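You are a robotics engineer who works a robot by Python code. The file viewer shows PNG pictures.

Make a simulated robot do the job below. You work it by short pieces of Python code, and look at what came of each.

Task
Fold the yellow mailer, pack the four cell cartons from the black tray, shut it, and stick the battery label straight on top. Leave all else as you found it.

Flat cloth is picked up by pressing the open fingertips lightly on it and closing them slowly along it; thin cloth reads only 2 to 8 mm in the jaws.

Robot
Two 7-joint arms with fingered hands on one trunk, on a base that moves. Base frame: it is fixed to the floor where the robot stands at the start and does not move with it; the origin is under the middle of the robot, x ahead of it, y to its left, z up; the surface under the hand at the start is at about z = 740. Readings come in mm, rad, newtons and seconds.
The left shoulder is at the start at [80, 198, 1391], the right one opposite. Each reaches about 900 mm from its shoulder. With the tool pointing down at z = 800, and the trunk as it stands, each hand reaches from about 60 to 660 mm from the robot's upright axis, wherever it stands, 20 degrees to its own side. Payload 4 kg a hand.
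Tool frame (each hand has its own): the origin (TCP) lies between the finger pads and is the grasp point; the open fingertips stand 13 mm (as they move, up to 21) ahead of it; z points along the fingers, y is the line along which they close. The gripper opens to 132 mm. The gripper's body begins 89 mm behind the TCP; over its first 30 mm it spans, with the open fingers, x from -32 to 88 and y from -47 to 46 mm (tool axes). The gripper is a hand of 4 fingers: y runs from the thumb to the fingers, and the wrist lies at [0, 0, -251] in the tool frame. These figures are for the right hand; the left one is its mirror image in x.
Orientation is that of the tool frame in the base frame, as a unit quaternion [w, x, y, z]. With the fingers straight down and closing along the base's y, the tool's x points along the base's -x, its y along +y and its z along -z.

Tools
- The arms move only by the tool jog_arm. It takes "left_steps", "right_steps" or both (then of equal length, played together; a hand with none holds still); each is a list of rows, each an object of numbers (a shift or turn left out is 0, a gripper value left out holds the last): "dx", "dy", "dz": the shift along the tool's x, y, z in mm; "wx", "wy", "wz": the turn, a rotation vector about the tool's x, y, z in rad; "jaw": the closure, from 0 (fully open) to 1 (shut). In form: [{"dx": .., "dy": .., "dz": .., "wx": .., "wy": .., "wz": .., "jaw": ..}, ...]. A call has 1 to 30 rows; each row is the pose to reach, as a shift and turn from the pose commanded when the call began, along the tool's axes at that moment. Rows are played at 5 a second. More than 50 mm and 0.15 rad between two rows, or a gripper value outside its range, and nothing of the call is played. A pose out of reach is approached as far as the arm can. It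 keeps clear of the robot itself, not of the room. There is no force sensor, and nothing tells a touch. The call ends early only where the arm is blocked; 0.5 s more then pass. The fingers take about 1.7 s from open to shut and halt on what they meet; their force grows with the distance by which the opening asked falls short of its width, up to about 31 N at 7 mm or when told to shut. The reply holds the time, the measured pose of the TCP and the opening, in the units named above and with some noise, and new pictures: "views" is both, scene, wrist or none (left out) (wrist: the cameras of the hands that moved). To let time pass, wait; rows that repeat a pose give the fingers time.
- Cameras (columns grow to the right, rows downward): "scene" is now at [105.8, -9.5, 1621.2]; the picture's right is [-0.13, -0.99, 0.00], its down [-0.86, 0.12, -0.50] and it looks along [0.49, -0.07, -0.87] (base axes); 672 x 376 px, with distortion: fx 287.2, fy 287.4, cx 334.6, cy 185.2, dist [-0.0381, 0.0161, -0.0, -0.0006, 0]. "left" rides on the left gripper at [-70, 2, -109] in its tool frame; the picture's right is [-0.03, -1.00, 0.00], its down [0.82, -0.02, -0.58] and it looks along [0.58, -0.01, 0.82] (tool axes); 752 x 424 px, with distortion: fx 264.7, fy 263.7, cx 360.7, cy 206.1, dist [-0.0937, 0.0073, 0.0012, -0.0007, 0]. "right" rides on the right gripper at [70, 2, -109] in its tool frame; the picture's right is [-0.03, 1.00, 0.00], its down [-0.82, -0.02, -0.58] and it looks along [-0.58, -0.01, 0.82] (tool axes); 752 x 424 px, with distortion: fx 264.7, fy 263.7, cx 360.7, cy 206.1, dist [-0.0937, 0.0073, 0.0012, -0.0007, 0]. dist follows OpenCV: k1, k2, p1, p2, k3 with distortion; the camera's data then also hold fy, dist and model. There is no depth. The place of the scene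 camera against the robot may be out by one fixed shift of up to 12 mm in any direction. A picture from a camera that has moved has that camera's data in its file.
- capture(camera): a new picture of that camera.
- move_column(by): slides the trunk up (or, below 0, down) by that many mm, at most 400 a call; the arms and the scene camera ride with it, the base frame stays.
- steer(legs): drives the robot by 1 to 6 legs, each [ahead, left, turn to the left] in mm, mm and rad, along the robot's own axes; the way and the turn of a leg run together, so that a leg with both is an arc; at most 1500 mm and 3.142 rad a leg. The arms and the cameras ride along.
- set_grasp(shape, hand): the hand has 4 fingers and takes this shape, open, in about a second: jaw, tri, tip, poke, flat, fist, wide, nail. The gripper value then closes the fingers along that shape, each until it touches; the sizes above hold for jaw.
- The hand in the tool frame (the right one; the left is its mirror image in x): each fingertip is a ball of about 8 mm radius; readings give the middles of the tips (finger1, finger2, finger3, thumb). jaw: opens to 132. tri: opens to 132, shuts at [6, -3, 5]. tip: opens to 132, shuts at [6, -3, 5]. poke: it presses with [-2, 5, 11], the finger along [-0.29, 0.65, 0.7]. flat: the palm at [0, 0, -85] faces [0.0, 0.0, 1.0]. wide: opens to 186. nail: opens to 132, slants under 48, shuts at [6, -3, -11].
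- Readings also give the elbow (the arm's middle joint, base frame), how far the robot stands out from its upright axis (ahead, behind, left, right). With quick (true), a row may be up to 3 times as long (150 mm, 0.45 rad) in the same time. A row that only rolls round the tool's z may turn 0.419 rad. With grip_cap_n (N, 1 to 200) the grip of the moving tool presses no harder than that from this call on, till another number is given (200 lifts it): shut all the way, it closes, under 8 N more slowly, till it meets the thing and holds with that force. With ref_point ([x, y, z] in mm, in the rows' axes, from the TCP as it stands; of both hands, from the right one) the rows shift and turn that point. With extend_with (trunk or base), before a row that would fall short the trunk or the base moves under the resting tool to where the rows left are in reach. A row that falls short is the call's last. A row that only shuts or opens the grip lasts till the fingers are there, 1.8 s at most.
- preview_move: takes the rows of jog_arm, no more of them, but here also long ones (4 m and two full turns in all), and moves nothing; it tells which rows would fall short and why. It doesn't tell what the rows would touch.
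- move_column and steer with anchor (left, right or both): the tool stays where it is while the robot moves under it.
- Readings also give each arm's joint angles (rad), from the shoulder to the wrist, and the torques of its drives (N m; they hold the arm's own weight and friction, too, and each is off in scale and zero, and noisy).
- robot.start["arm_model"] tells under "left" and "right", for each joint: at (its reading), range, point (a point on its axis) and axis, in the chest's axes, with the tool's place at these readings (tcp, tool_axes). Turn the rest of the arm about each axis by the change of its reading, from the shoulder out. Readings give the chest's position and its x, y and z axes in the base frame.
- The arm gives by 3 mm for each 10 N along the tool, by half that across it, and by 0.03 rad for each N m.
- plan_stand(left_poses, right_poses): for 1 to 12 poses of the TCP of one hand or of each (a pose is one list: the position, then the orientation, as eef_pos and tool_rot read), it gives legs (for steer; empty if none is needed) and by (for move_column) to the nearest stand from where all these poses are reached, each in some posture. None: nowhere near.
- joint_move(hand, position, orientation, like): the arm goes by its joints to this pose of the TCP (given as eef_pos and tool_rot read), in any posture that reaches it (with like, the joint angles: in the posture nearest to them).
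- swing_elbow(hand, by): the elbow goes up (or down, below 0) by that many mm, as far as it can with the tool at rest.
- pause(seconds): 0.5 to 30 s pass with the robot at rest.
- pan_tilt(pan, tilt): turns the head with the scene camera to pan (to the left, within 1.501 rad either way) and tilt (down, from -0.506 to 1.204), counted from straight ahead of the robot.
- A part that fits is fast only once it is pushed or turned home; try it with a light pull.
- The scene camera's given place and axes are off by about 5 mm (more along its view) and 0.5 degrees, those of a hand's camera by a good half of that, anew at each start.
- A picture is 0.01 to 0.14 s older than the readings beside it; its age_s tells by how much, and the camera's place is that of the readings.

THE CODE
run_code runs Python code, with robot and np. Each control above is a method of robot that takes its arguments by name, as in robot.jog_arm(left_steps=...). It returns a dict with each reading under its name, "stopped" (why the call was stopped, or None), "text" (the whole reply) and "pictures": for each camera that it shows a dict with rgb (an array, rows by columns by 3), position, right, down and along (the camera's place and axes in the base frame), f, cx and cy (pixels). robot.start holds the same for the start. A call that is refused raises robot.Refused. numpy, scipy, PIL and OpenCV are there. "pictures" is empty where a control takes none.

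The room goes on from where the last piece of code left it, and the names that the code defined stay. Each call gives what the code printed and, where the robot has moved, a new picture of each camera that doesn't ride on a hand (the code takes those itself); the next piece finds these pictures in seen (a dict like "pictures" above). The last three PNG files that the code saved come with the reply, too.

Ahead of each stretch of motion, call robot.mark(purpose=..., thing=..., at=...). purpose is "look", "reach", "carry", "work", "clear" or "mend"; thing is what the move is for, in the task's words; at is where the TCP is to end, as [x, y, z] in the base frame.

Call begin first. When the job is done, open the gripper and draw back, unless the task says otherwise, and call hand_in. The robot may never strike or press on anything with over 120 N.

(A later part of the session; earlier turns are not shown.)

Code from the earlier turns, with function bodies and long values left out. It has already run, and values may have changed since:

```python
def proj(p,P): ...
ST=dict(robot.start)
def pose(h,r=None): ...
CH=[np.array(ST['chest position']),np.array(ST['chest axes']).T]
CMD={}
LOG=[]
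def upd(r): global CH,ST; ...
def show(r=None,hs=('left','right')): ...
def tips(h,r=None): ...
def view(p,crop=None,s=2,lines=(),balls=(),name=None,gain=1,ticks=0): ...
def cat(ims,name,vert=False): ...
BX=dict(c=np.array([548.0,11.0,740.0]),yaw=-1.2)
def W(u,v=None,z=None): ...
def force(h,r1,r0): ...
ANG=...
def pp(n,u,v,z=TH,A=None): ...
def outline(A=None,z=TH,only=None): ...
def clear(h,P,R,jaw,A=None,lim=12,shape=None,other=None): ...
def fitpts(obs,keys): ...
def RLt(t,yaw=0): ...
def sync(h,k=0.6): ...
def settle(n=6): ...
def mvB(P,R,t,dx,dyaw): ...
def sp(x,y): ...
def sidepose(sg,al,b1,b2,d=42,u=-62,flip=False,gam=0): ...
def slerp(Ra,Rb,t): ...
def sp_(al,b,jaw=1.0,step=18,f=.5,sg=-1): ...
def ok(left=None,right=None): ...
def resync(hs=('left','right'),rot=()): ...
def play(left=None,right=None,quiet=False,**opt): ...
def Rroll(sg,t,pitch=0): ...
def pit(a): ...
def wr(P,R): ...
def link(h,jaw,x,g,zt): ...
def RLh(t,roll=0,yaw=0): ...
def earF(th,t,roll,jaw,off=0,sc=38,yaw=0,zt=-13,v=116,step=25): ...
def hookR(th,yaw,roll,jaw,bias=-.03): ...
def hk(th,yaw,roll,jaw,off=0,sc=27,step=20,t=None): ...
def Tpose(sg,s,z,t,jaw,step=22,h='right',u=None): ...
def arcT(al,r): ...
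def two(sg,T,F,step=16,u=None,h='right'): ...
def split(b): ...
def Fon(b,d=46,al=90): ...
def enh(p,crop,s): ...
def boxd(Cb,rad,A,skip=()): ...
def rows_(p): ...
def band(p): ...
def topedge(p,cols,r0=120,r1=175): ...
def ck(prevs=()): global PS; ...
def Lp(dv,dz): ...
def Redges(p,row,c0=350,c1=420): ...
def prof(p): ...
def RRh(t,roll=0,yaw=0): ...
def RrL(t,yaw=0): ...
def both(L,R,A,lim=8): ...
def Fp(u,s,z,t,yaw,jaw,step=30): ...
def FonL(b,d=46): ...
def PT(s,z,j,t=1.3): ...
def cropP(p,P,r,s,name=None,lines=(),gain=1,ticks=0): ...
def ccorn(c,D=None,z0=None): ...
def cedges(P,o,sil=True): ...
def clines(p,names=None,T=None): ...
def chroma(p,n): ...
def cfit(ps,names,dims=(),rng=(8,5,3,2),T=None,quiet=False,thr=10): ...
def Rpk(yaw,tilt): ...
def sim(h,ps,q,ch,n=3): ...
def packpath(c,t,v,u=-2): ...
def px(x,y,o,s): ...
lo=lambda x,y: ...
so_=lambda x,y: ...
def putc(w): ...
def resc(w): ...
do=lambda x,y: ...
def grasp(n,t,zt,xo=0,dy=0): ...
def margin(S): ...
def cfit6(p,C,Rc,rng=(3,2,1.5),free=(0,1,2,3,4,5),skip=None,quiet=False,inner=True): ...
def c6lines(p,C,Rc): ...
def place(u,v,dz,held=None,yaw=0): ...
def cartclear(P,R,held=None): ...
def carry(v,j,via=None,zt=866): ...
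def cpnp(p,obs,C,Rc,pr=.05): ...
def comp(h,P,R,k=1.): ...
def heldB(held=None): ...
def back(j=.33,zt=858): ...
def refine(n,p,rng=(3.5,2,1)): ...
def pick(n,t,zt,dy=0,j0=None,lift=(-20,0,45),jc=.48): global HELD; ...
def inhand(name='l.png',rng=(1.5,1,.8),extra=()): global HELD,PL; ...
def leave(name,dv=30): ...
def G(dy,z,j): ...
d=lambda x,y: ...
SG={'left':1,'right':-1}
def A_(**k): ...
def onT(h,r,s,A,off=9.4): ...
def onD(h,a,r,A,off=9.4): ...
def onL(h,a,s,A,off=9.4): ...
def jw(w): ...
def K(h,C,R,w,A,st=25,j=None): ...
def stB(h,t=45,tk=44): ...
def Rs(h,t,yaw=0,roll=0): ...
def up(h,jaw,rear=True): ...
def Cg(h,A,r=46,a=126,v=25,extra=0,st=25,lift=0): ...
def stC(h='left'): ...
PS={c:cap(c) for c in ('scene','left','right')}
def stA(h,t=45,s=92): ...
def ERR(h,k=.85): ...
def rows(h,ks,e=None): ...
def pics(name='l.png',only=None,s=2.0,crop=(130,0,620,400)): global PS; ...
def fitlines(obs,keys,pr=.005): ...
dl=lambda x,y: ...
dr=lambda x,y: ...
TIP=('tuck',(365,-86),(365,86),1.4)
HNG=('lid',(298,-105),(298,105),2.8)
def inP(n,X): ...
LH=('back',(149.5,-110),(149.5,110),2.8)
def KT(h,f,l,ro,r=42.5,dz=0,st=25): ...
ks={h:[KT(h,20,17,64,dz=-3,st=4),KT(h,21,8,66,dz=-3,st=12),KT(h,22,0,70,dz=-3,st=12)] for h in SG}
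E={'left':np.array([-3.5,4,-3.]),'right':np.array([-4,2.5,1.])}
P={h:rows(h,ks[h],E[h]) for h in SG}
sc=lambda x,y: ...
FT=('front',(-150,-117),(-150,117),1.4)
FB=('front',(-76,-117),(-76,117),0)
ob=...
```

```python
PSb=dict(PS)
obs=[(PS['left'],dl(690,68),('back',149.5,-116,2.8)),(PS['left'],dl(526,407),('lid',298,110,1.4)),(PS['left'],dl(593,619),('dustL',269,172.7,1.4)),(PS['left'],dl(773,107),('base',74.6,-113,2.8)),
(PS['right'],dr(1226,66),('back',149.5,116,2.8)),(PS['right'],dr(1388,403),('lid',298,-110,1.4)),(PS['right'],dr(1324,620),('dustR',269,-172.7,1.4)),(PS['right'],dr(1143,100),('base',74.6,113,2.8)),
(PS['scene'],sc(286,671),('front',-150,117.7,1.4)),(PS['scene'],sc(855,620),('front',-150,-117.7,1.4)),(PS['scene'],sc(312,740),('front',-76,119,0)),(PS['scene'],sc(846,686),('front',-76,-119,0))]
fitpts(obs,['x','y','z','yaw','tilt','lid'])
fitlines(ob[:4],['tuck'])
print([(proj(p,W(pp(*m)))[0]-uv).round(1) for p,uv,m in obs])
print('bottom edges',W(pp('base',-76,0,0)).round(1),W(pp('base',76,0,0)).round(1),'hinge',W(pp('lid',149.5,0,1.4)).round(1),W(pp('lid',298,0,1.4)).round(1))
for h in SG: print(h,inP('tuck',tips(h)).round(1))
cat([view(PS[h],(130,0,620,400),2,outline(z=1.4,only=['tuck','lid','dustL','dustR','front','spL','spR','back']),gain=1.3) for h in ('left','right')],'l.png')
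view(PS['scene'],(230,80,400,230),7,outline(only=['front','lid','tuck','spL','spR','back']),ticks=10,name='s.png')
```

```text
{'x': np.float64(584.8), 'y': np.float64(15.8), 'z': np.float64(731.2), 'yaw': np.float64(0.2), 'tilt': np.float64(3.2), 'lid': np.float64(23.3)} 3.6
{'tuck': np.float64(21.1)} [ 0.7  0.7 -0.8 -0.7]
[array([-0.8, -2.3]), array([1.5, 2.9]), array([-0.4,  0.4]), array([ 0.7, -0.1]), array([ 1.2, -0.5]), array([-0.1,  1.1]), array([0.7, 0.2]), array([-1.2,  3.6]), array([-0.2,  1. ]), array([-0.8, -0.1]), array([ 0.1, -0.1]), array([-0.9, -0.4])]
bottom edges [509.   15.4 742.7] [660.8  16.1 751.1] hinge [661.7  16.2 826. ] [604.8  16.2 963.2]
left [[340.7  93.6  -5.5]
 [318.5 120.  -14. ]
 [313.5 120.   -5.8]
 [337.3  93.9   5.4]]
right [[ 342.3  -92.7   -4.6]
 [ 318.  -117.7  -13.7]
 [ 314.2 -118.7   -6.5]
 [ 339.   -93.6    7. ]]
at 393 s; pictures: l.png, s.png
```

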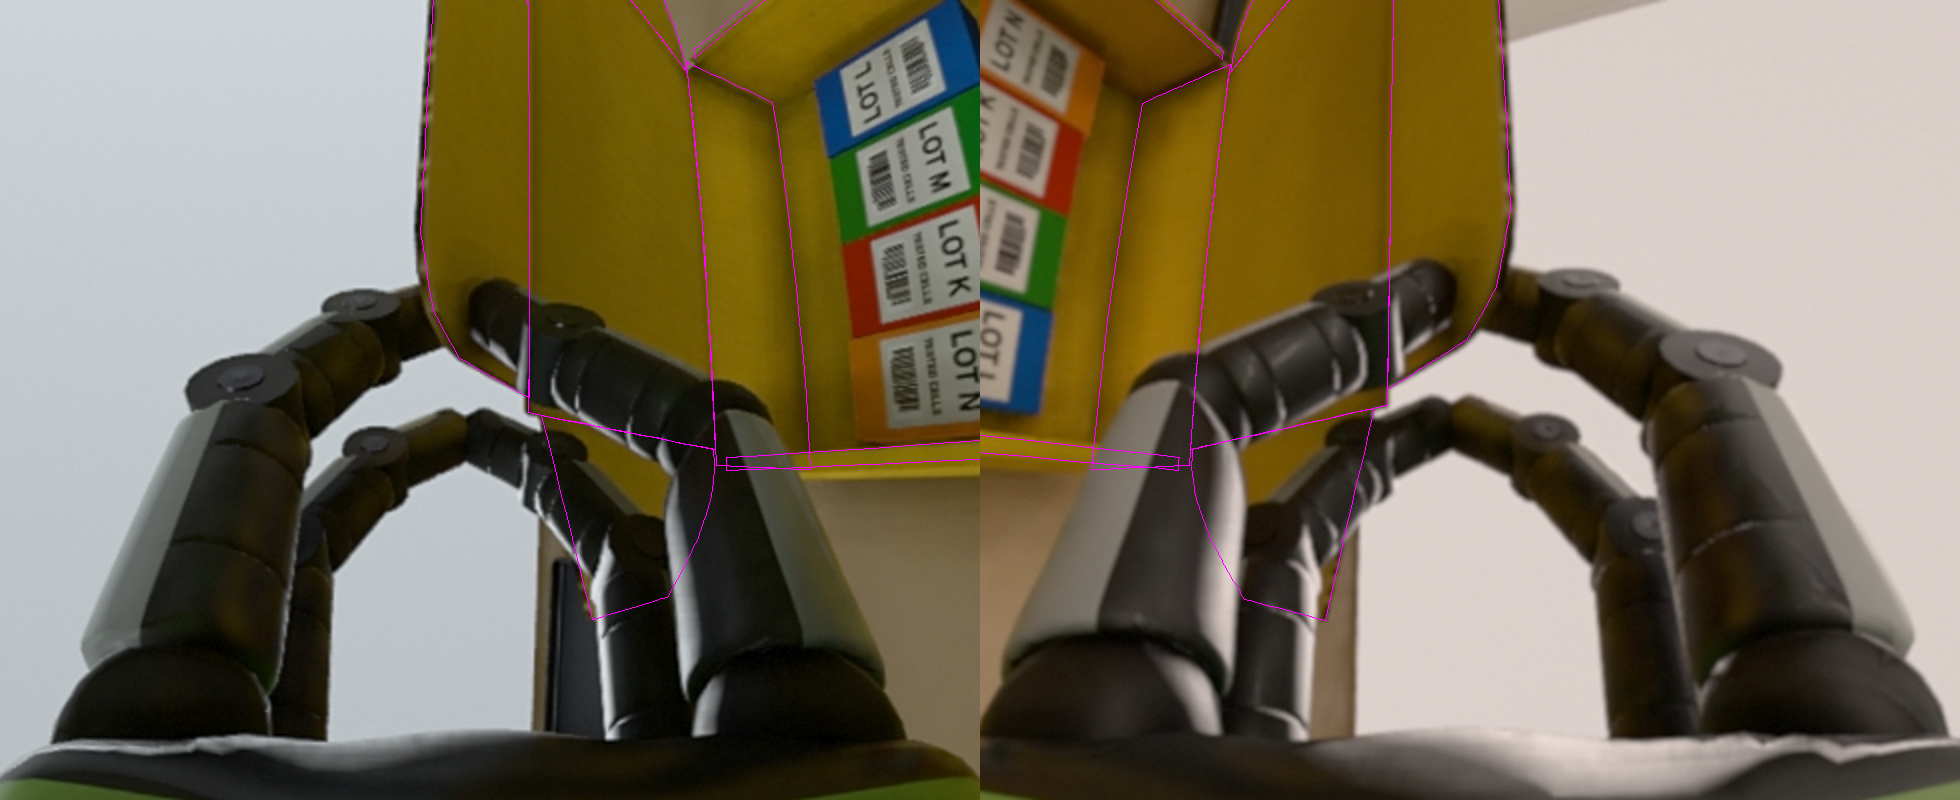

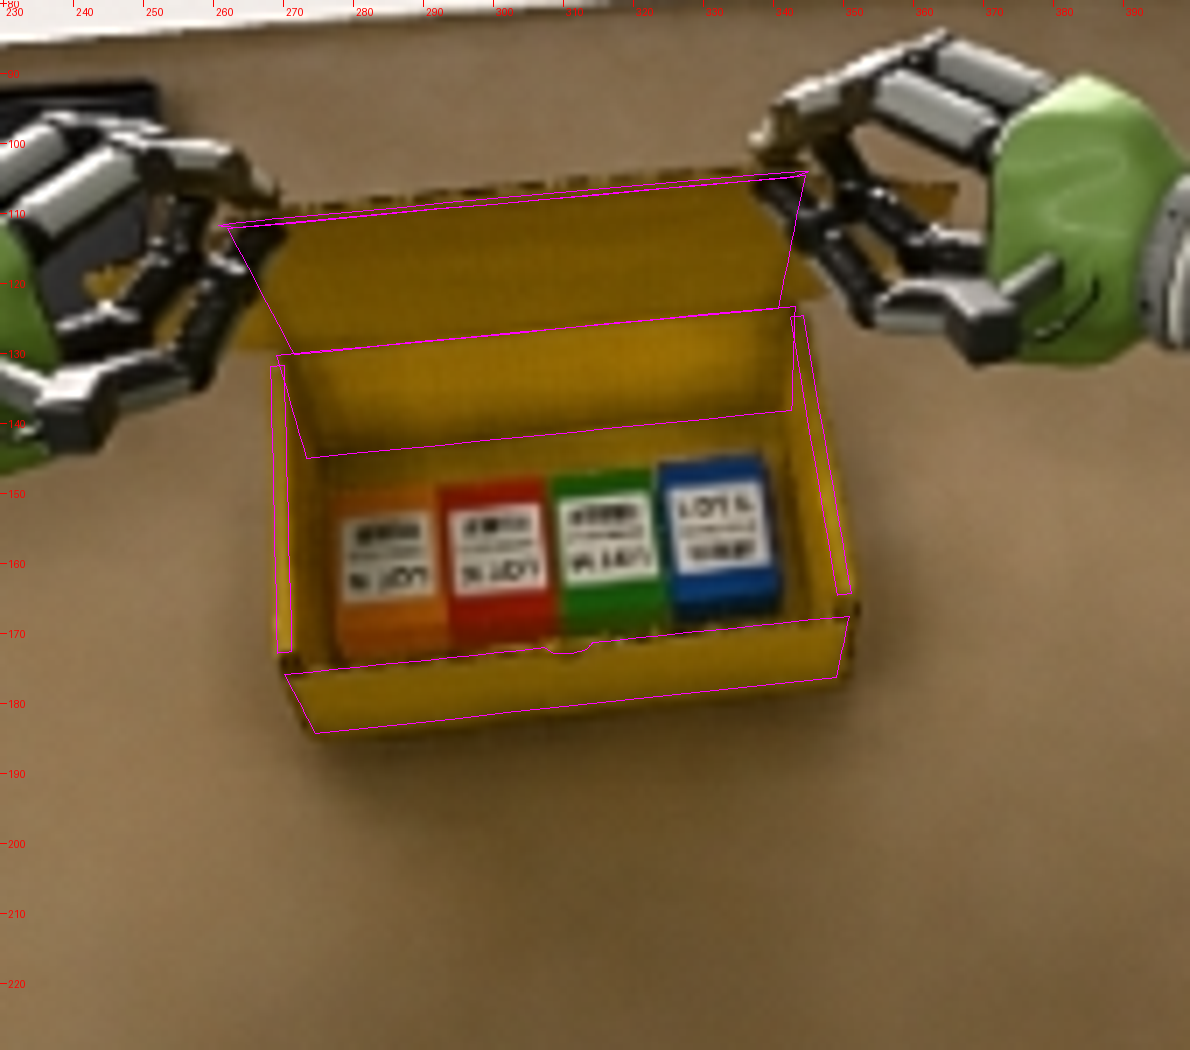

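```python
r0=dict(ST)
robot.mark(purpose='mend',thing='yellow mailer',at=CMD['left'][0].round().tolist())
r=robot.steer(legs=[[88,0,0]],anchor='both');upd(r);print(r['stopped'],r['robot x, y, heading'],r['text'][-330:]);settle();resync();show()
for h in SG: print(h,(pose(h)[0]-pose(h,r0)[0]).round(1))
pics();view(PS['scene'],(230,80,400,270),6,outline(only=['front','lid','tuck','spL','spR','back']),ticks=10,name='s.png')
```

```text
None [23.4, 9.0, 0.017]  0.56, -0.06]
right_elbow: [130.6, -187.2, 1033.2]
trunk travel left (down, up): [-700.0, 140.0]
robot x, y, heading: [23.4, 9.0, 0.017]
stands out: [590.0, 275.0, 341.0, 345.0]
chest position: [27.6, 11.4, 1290.4]
chest axes: [[0.9999, 0.0118, -0.0014], [-0.0118, 0.9999, 0.0], [0.0014, 0.0, 1.0]]
head pan, tilt: [-0.133, 1.049]
left resync [-3.2  5.7 -5.5]
right resync [-2.7  4.5 -1.6]
t 395.9 stopped: None chest [27.6, 11.4, 1290.4]
left [584.6 127.1 990.2]  err [-0.4  0.4  0.8] [-0.2  0.8  1. ] w 0.0 jaw 
   tips [[-18.0, 7.0, 5.4], [17.5, 5.3, 4.1], [18.2, -4.3, 4.8], [-18.8, -4.3, 4.0]] 
   q [0.271, -0.621, 1.141, 1.258, 1.583, -1.37, -0.571] tq [0.67, 6.63, 13.82, 9.11, 1.39, 1.42, -0.1] elb [119.3, 214.7, 1028.0]
right [586.5 -91.8 989.8]  err [-1.3 -0.3  0.5] [-0.1  0.3  0.6] w 2.7 jaw 
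   tips [[18.4, 7.1, 4.0], [-17.5, 4.7, 4.2], [-18.4, -3.5, 3.7], [19.3, -5.2, 3.3]] 
   q [0.281, -0.63, 1.185, 1.203, 1.611, -1.395, -0.602] tq [2.12, 3.9, 8.27, 9.3, 0.6, 0.56, -0.06] elb [130.6, -187.2, 1033.2]
left [-0.8  0.7  1.2]
right [0.2 0.5 0.5]
at 396 s; pictures: scene, l.png, s.png
```

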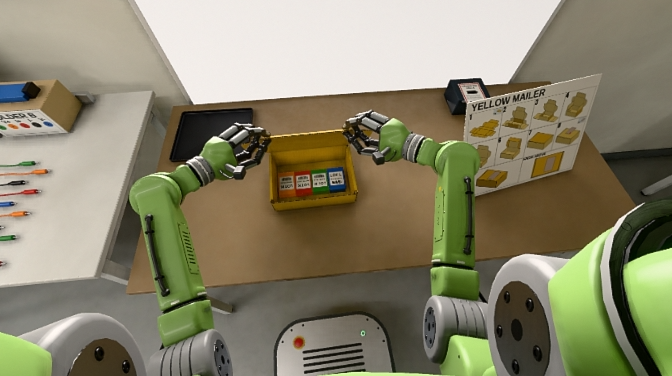

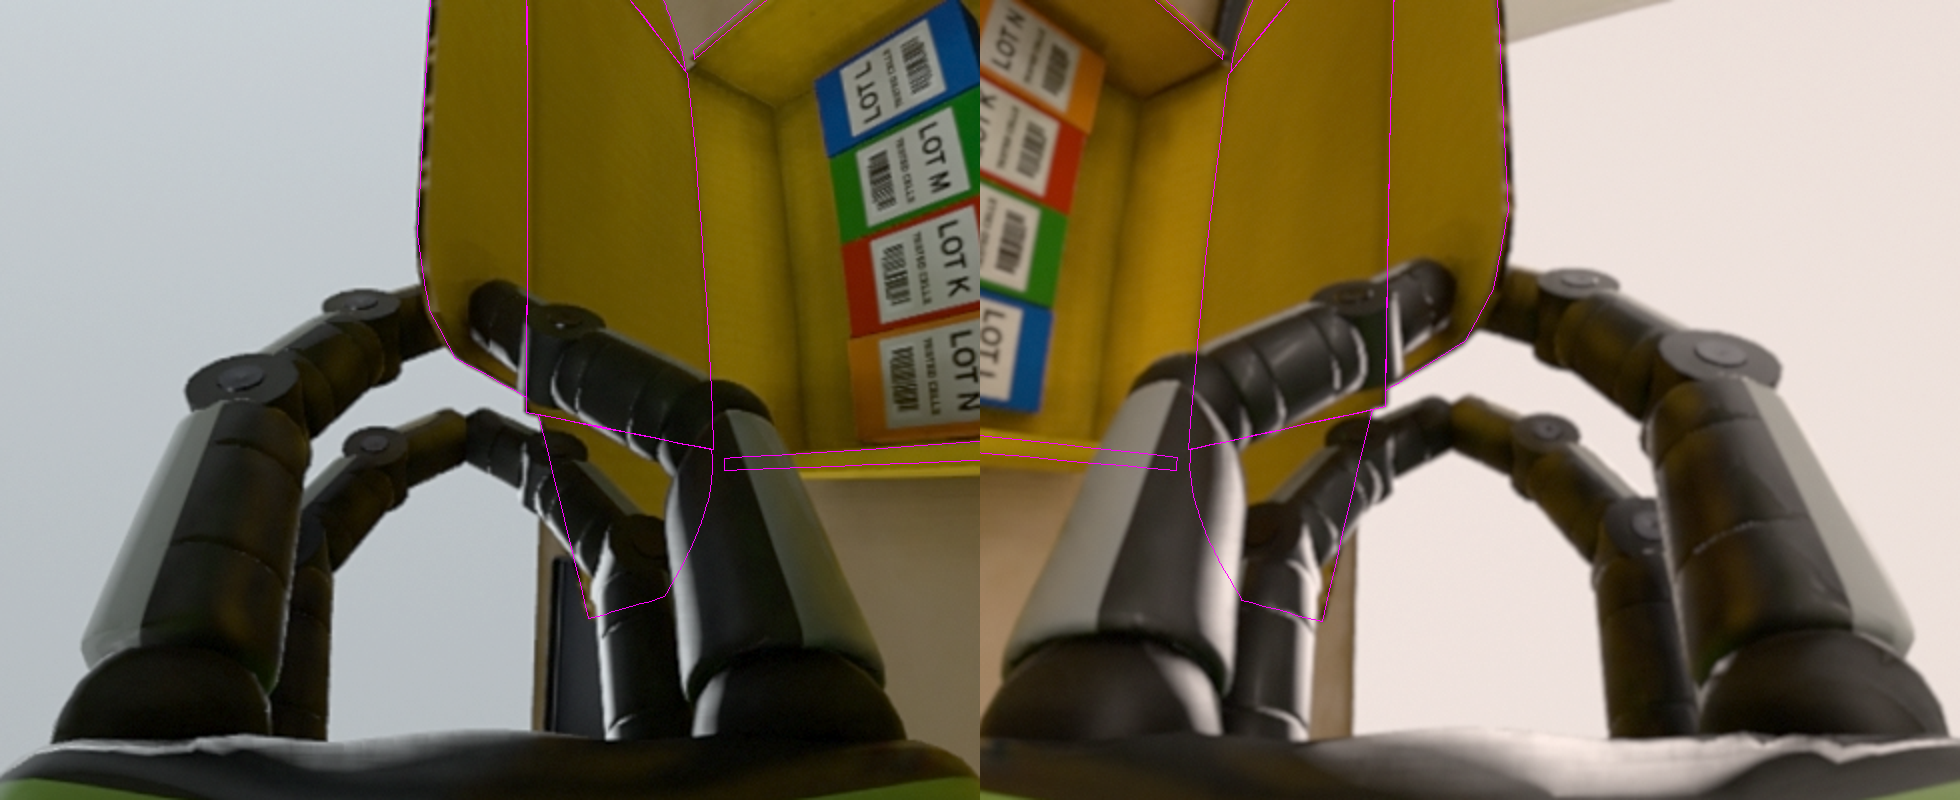

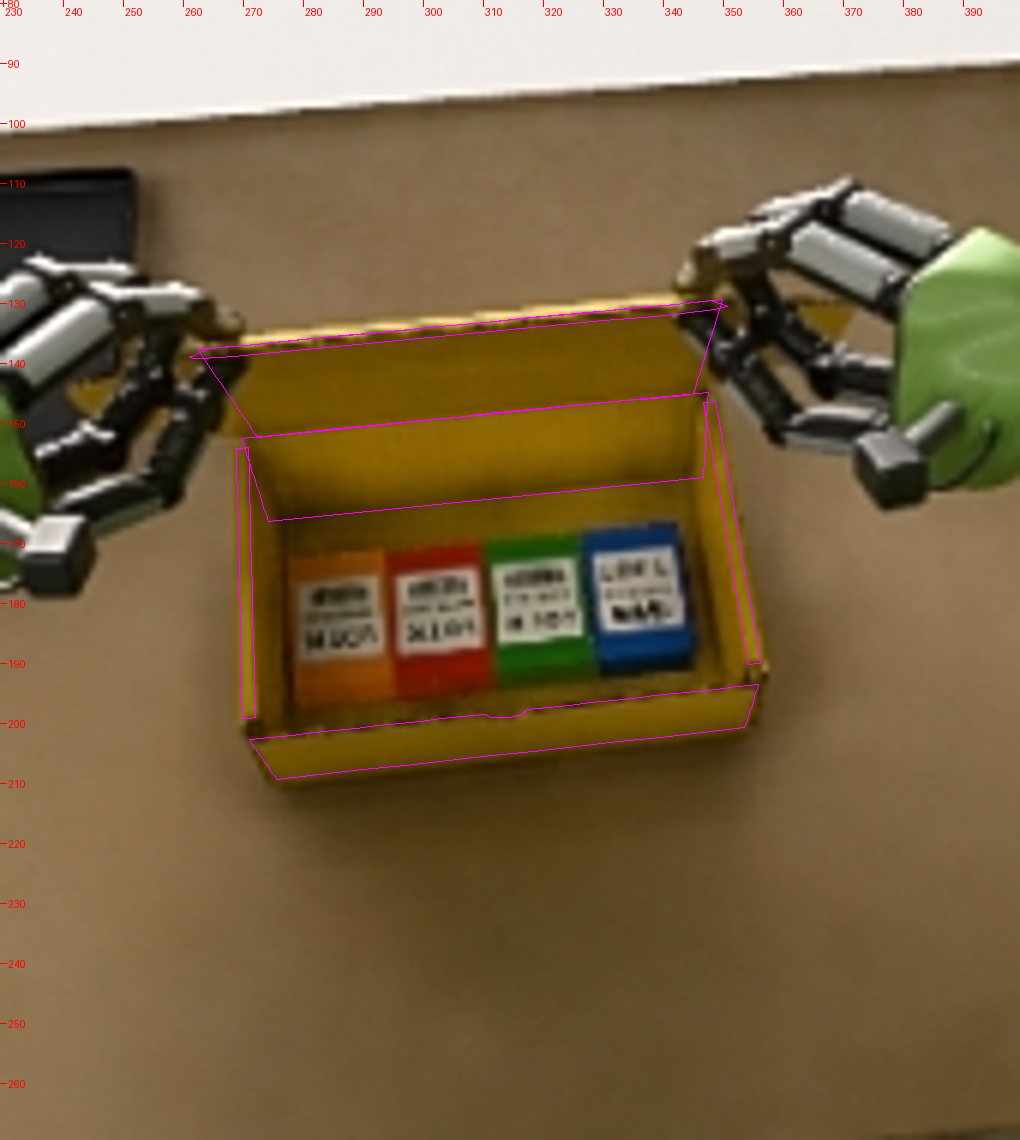

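```python
BX['c']=np.array([585.,15.5,740.]);BX['yaw']=.3;ANG.update(tilt=0)
def KT(h,f,l,ro,r=42,dz=0,st=25): 
    A=A_(tuck=f,lid=l);return K(h,onT(h,r,93.5,A,7.0)+[0,0,dz],Rs(h,45,0,ro),0,A,st,j=1.)
ks={h:[KT(h,12,25,48,dz=-1,st=6),KT(h,4,17,27,dz=-1,st=14),KT(h,3,7,14,dz=-1,st=14),KT(h,8,-3,16,dz=-1,st=14)] for h in SG}
E={'left':np.array([0,0,0.]),'right':np.array([0,0,0.])}
P={h:rows(h,ks[h],E[h]) for h in SG}
for h in SG: print(h,[(k[0]-pose(h)[0]).round(1) for k in ks[h]],len(P[h]),clear(h,*ks[h][-1][:3],ks[h][-1][4],10),sim(h,P[h],ST[h+'_joint angles'],CH)[-1].round(2))
ok(P['left'],P['right'])
robot.mark(purpose='mend',thing='lid of the yellow mailer',at=ks['left'][-1][0].round().tolist())
play(P['left'],P['right']);settle()
for h in SG: print(h,(pose(h)[0]-ks[h][-1][0]).round(1))
ANG.update(tuck=8,lid=-3)
pics(only=['tuck','lid','dustL','dustR','front','spL','spR','back']);view(PS['scene'],(230,60,400,240),6,outline(only=['front','lid','tuck','spL','spR','back']),ticks=10,name='s.png')
```

```text
left [array([ 12.2,  -1.8, -10.9]), array([39. , -1.6, -1.4]), array([70.2, -1.5,  3.5]), array([100.2,  -1.3,   2. ])] 12 ['lid:T+d(in) 7', 'tuck:F-d(out) -2', 'tuck:T-d(in) -1'] [ 0.16  0.38  1.04  0.34  1.47 -1.98  0.47  0.04]
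right [array([ 11.5,  -2.4, -10.5]), array([38.3, -2.3, -1. ]), array([69.5, -2.1,  3.9]), array([99.4, -1.9,  2.4])] 12 ['lid:T-d(in) 7', 'tuck:F+d(out) -2', 'tuck:T+d(in) -1'] [ 0.17  0.36  1.08  0.31  1.47 -1.97  0.46  0.04]
every row is in reach
left fingertips at the last pose, as now bent (base frame): [[690.0, 110.0, 1001.0], [694.0, 137.0, 977.0], [685.0, 137.0, 975.0], [678.0, 111.0, 1000.0]]
right fingertips at the last pose, as now bent (base frame): [[690.0, -77.0, 1003.0], [695.0, -102.0, 978.0], [686.0, -102.0, 976.0], [678.0, -77.0, 1001.0]]
t 398.8 stopped: None chest [28.9, 11.8, 1290.5]
left [684.1 125.1 992.5]  err [-0.7 -0.7  0.3] [-0.4  1.   1. ] w 0.0 jaw 
   tips [[-18.0, 6.3, 4.8], [17.5, 5.3, 4.1], [18.2, -4.3, 4.8], [-17.6, -6.5, 3.7]] 
   q [0.162, 0.36, 1.063, 0.337, 1.478, -1.986, 0.497] tq [1.8, 13.51, 11.66, 6.21, -0.94, -0.11, -0.17] elb [329.6, 247.6, 1142.2]
right [685.7 -91.6 993.5]  err [-0.2  2.1  1.3] [0.1 0.7 0.3] w 2.1 jaw 
   tips [[17.8, 4.6, 1.9], [-17.5, 4.7, 4.2], [-18.4, -3.5, 3.7], [17.7, -6.7, 3.8]] 
   q [0.171, 0.363, 1.084, 0.302, 1.477, -1.993, 0.478] tq [2.53, 9.8, 8.79, 7.66, -0.11, -0.04, -0.01] elb [335.1, -219.7, 1147.7]
left [-0.7 -0.7  0.3]
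right [-0.2  2.1  1.3]
at 399 s; pictures: scene, l.png, s.png
```

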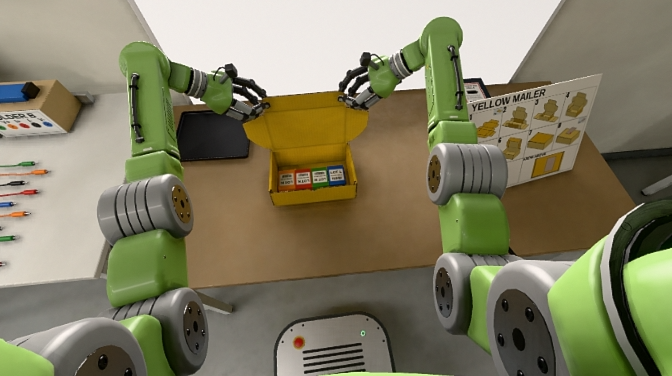

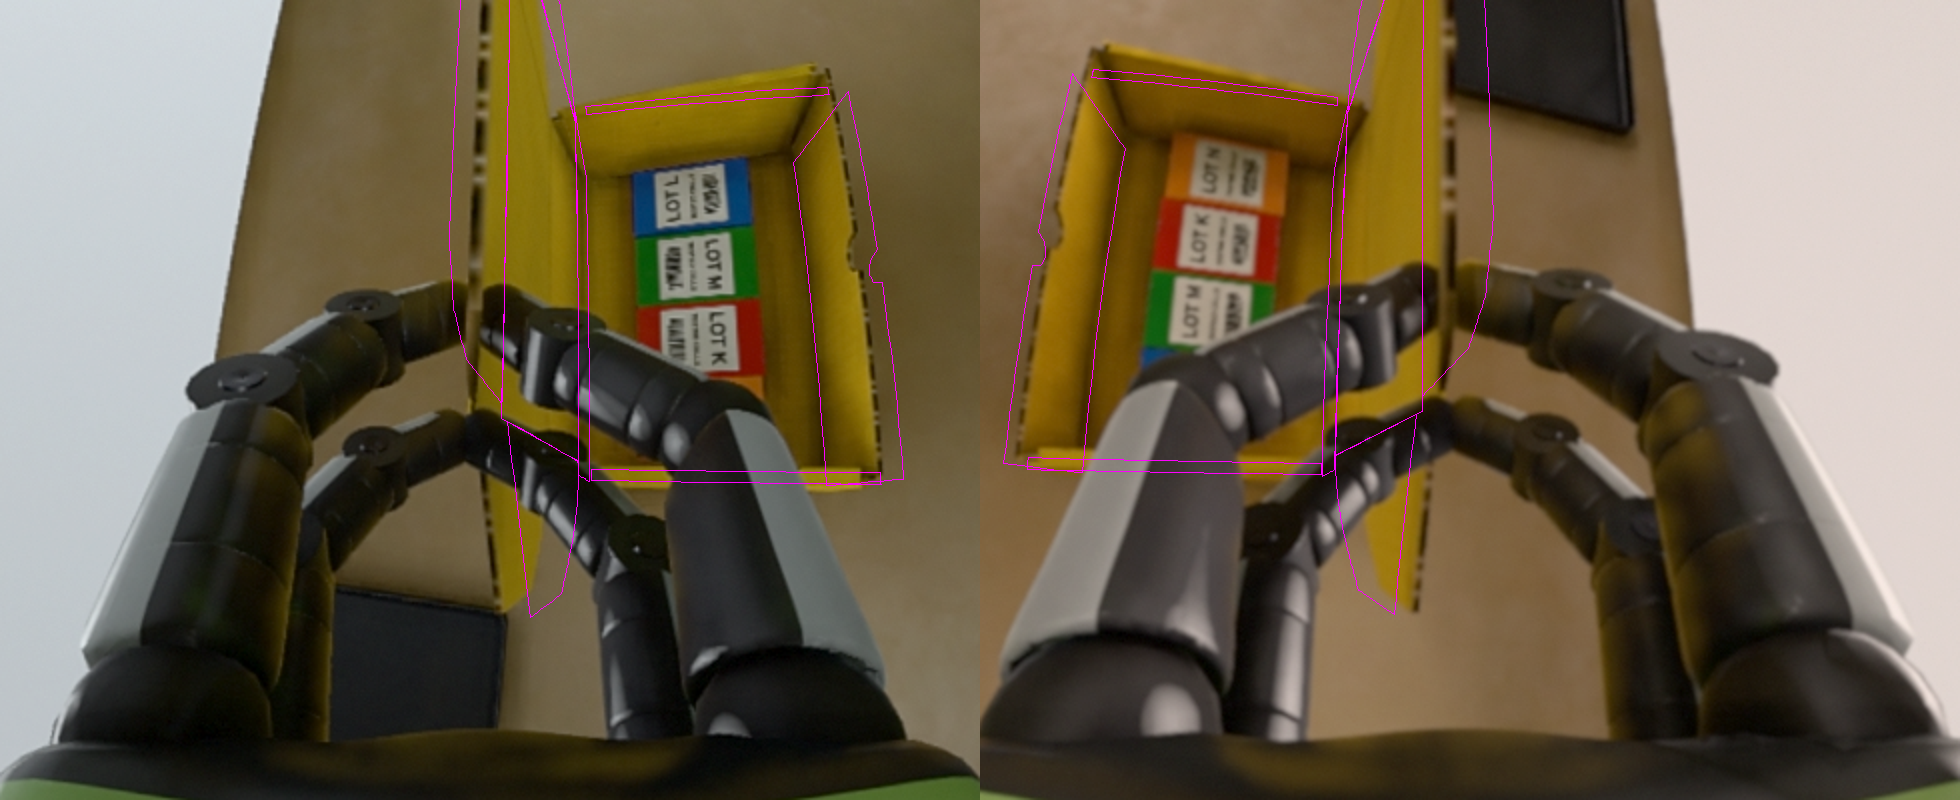

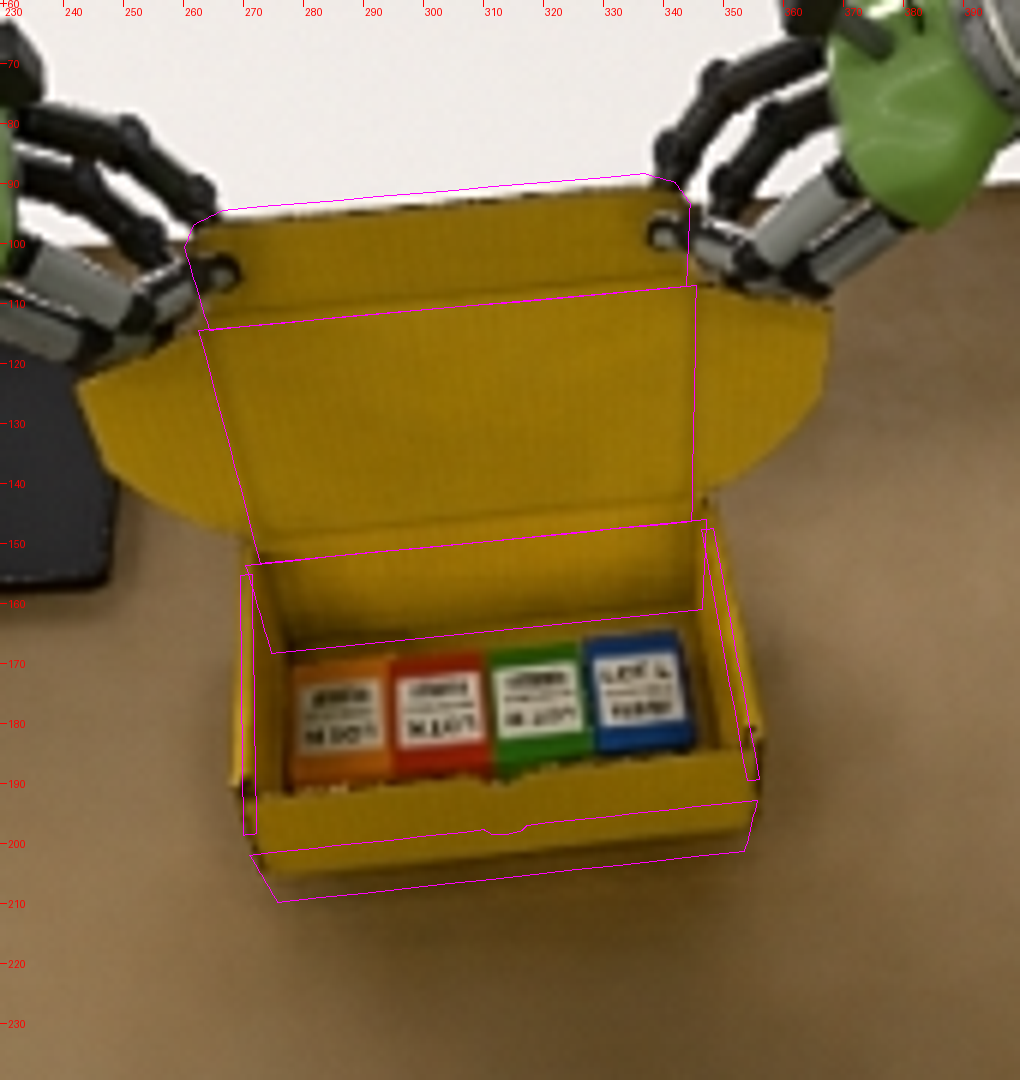

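```python
sc=lambda x,y:px(x,y,(230,60),6)
obs=[(PS['left'],dl(552,118),('back',149.5,-116,2.8)),(PS['left'],dl(829,68),('front',-150,-117.7,1.4)),(PS['left'],dl(502,611),('dustL',269,172.7,1.4)),(PS['left'],dl(790,153),('base',-74.6,-113,2.8)),
(PS['right'],dr(1366,110),('back',149.5,116,2.8)),(PS['right'],dr(1092,49),('front',-150,117.7,1.4)),(PS['right'],dr(1415,610),('dustR',269,-172.7,1.4)),(PS['right'],dr(1130,130),('base',-74.6,113,2.8)),
(PS['scene'],sc(240,797),('front',-150,117.7,1.4)),(PS['scene'],sc(760,745),('front',-150,-117.7,1.4)),(PS['scene'],sc(270,876),('front',-76,119,0)),(PS['scene'],sc(752,826),('front',-76,-119,0)),(PS['scene'],sc(76,386),('dustL',269,172.7,2.8)),(PS['scene'],sc(832,312),('dustR',269,-172.7,2.8))]
fitpts(obs,['x','y','z','yaw','tilt','lid','front'])
fitlines([(PS['left'],dl(484,100),*TIP),(PS['left'],dl(478,250),*TIP),(PS['right'],dr(1448,100),*TIP),(PS['right'],dr(1450,250),*TIP)],['tuck'])
print([(proj(p,W(pp(*m)))[0]-uv).round(1) for p,uv,m in obs])
print('bottom edges',W(pp('base',-76,0,0)).round(1),W(pp('base',76,0,0)).round(1),'hinge',W(pp('lid',149.5,0,1.4)).round(1),W(pp('lid',298,0,1.4)).round(1))
for h in SG: print(h,inP('tuck',tips(h)).round(1),tips(h).round(1))
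cat([view(PS[h],(130,0,620,400),2,outline(z=1.4,only=['tuck','lid','dustL','dustR','front','spL','spR','back']),gain=1.3) for h in ('left','right')],'l.png')
view(PS['scene'],(230,60,400,240),6,outline(only=['front','lid','tuck','spL','spR','back']),ticks=10,name='s.png')
```

```text
{'x': np.float64(587.9), 'y': np.float64(15.9), 'z': np.float64(788.6), 'yaw': np.float64(0.1), 'tilt': np.float64(-7.7), 'lid': np.float64(8.3), 'front': np.float64(82.8)} 2.8
{'tuck': np.float64(15.8)} [ 1.8  2.2 -1.7 -1.6]
[array([0.7, 0.3]), array([0.4, 0.1]), array([0.7, 0.9]), array([ 0.5, -0.6]), array([2.8, 0.6]), array([ 0.8, -0.2]), array([1.1, 2.4]), array([-0.3,  2.6]), array([-0. ,  0.4]), array([-1. ,  0.4]), array([-0.6, -0.1]), array([-0.8, -0.1]), array([-0.2, -0.2]), array([-0.6,  0.4])]
bottom edges [516.6  15.7 760.2] [667.2  15.9 739.8] hinge [682.3  15.7 813.2] [691.   15.2 961.4]
left [[339.1  94.1  -4.8]
 [314.4 119.5  -4.3]
 [312.9 119.3   5.2]
 [339.   94.8   8. ]] [[ 688.1  109.1 1003.3]
 [ 693.   134.7  979.1]
 [ 684.   134.5  975.6]
 [ 675.6  109.9 1000.4]]
right [[ 342.3  -92.7   -4.2]
 [ 315.7 -116.    -5.8]
 [ 315.  -117.1    2.3]
 [ 340.3  -91.6    7. ]] [[ 687.   -77.7 1005.6]
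 [ 694.4 -100.9  979.9]
 [ 686.5 -101.9  977.5]
 [ 676.5  -76.5 1001.3]]
at 399 s; pictures: l.png, s.png
```

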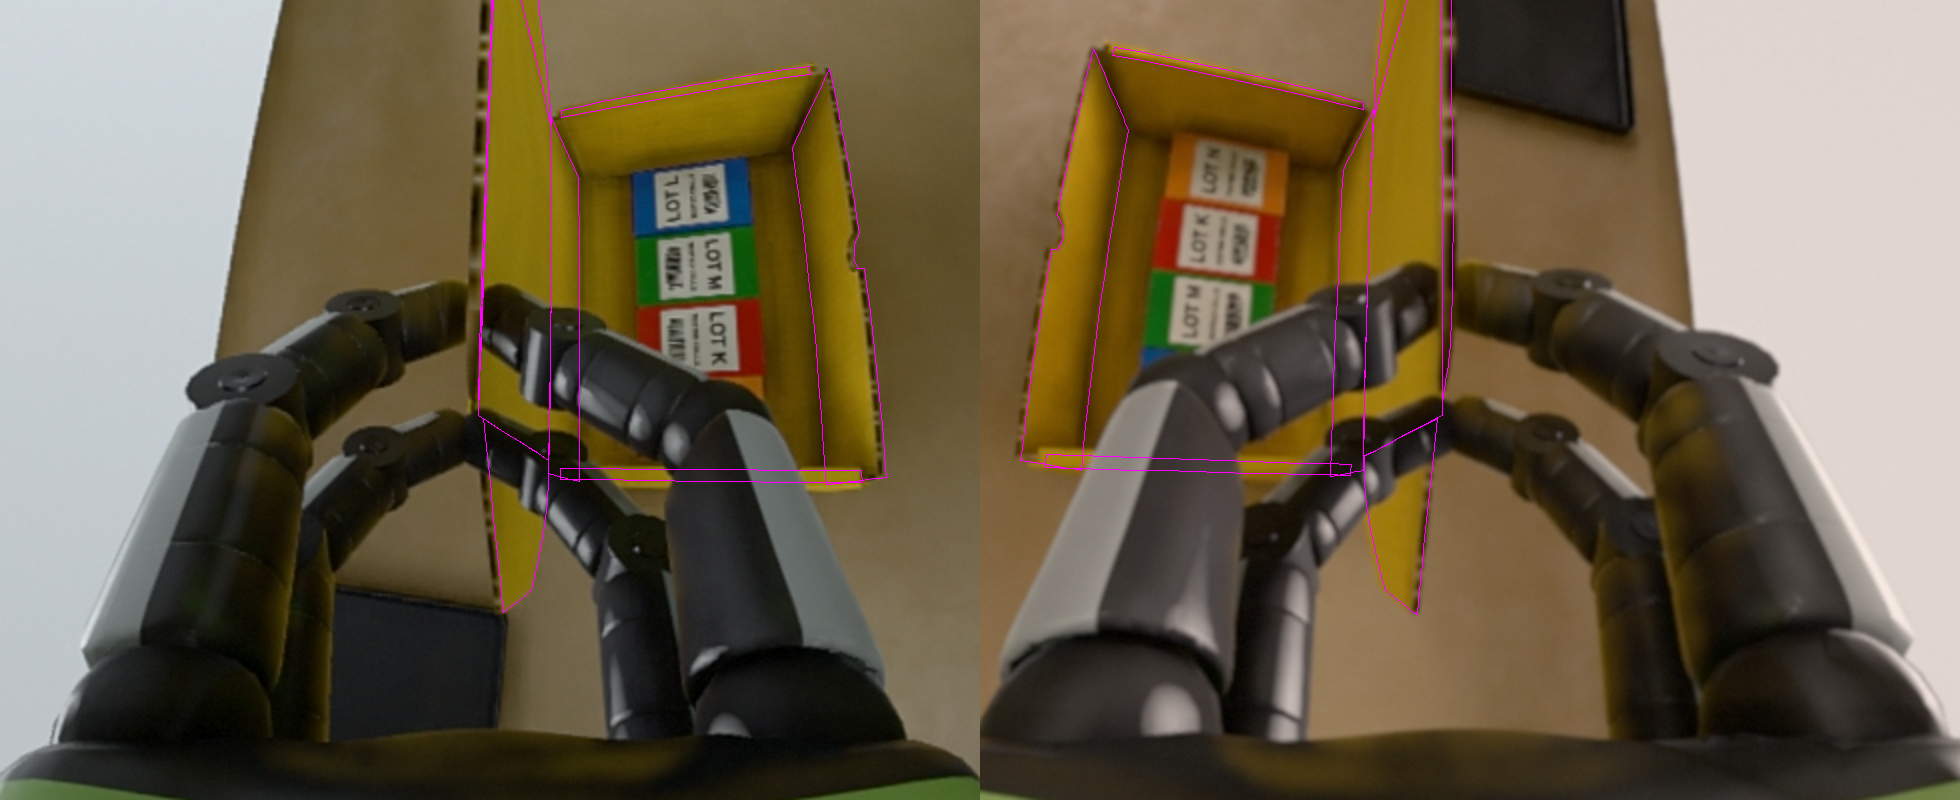

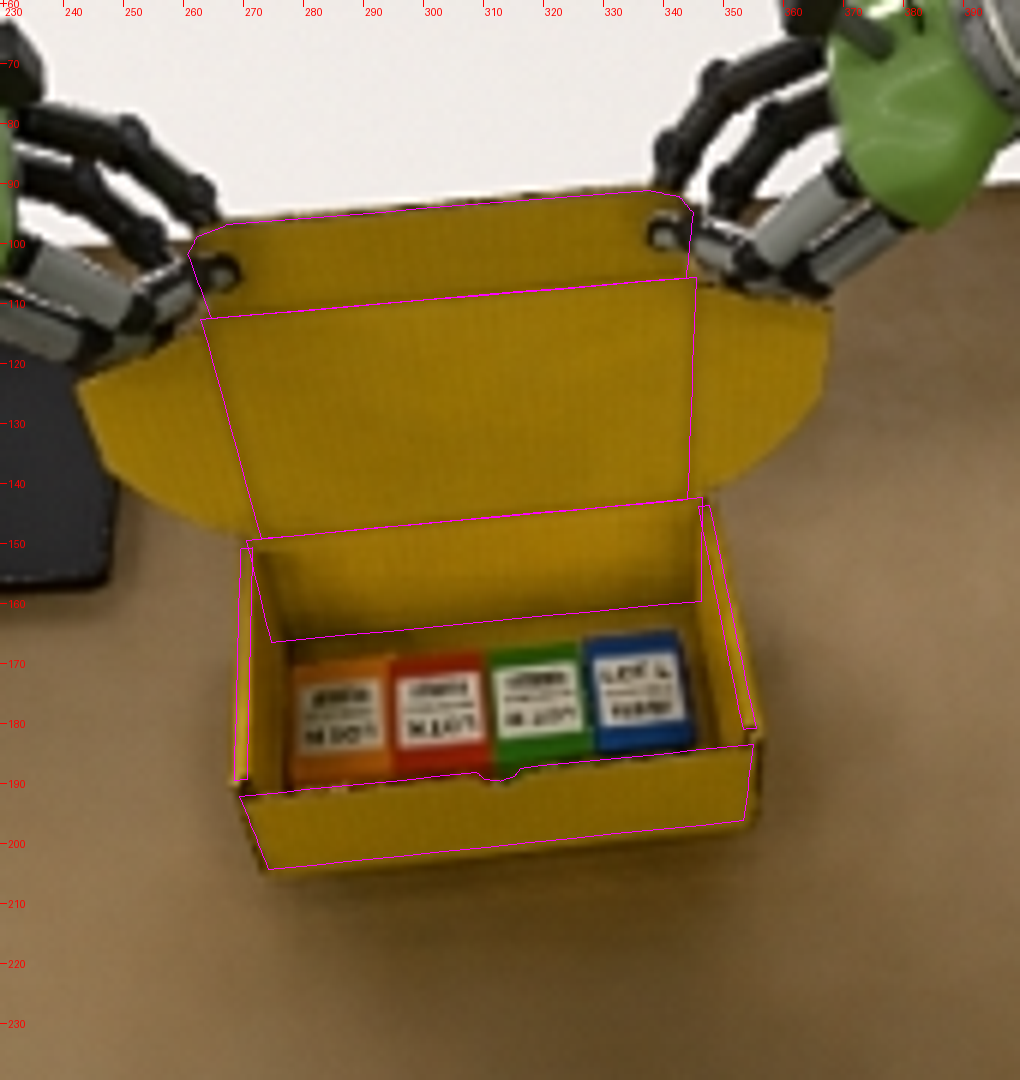

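```python
rU=[l for l in LOG if abs(l['time_s']-384.6)<.05][0]
for h in SG: print(h,force(h,ST,rU).round(1))
BX['c']=np.array([591.,15.8,740.]);BX['yaw']=.15;ANG.update(tilt=0,lid=13,tuck=14)
ks={h:[KT(h,14,13,24,dz=0,st=8)] for h in SG}
P={h:rows(h,ks[h],np.array([0,0,0.])) for h in SG}
ok(P['left'],P['right'])
robot.mark(purpose='mend',thing='yellow mailer',at=ks['left'][-1][0].round().tolist())
play(P['left'],P['right']);settle()
pics(only=['tuck','lid','dustL','dustR','front','spL','spR','back']);view(PS['scene'],(230,60,400,240),6,outline(only=['front','lid','tuck','spL','spR','back']),ticks=10,name='s.png')
```

```text
left [-1.4 -4.8  4.8]
right [-0.2  2.6  1.7]
every row is in reach
left fingertips at the last pose, as now bent (base frame): [[638.0, 110.0, 1002.0], [646.0, 136.0, 978.0], [638.0, 136.0, 975.0], [626.0, 111.0, 997.0]]
right fingertips at the last pose, as now bent (base frame): [[635.0, -79.0, 1003.0], [647.0, -103.0, 979.0], [638.0, -103.0, 975.0], [625.0, -78.0, 997.0]]
t 400.7 stopped: None chest [27.5, 11.9, 1291.0]
left [634.7 125.2 991.8]  err [-0.4 -0.5  0.7] [-0.2  0.7  1.3] w 0.0 jaw 
   tips [[-18.0, 6.3, 4.8], [17.5, 5.3, 4.1], [18.2, -4.3, 4.8], [-17.6, -6.5, 3.7]] 
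   q [0.187, -0.054, 1.319, 0.586, 1.482, -1.957, 0.435] tq [1.08, 12.4, 13.17, 6.85, 0.26, 0.29, -0.04] elb [265.6, 244.1, 1105.9]
right [637.7 -91.9 992.3]  err [2.1 1.9 1.2] [-0.2  0.4  0.7] w 2.4 jaw 
   tips [[17.8, 4.6, 1.9], [-17.5, 4.7, 4.2], [-18.4, -3.5, 3.7], [17.7, -6.7, 3.8]] 
   q [0.195, -0.054, 1.349, 0.541, 1.487, -1.963, 0.405] tq [3.36, 8.29, 9.67, 8.23, 0.14, 0.25, -0.01] elb [268.6, -213.6, 1113.8]
at 401 s; pictures: scene, l.png, s.png
```

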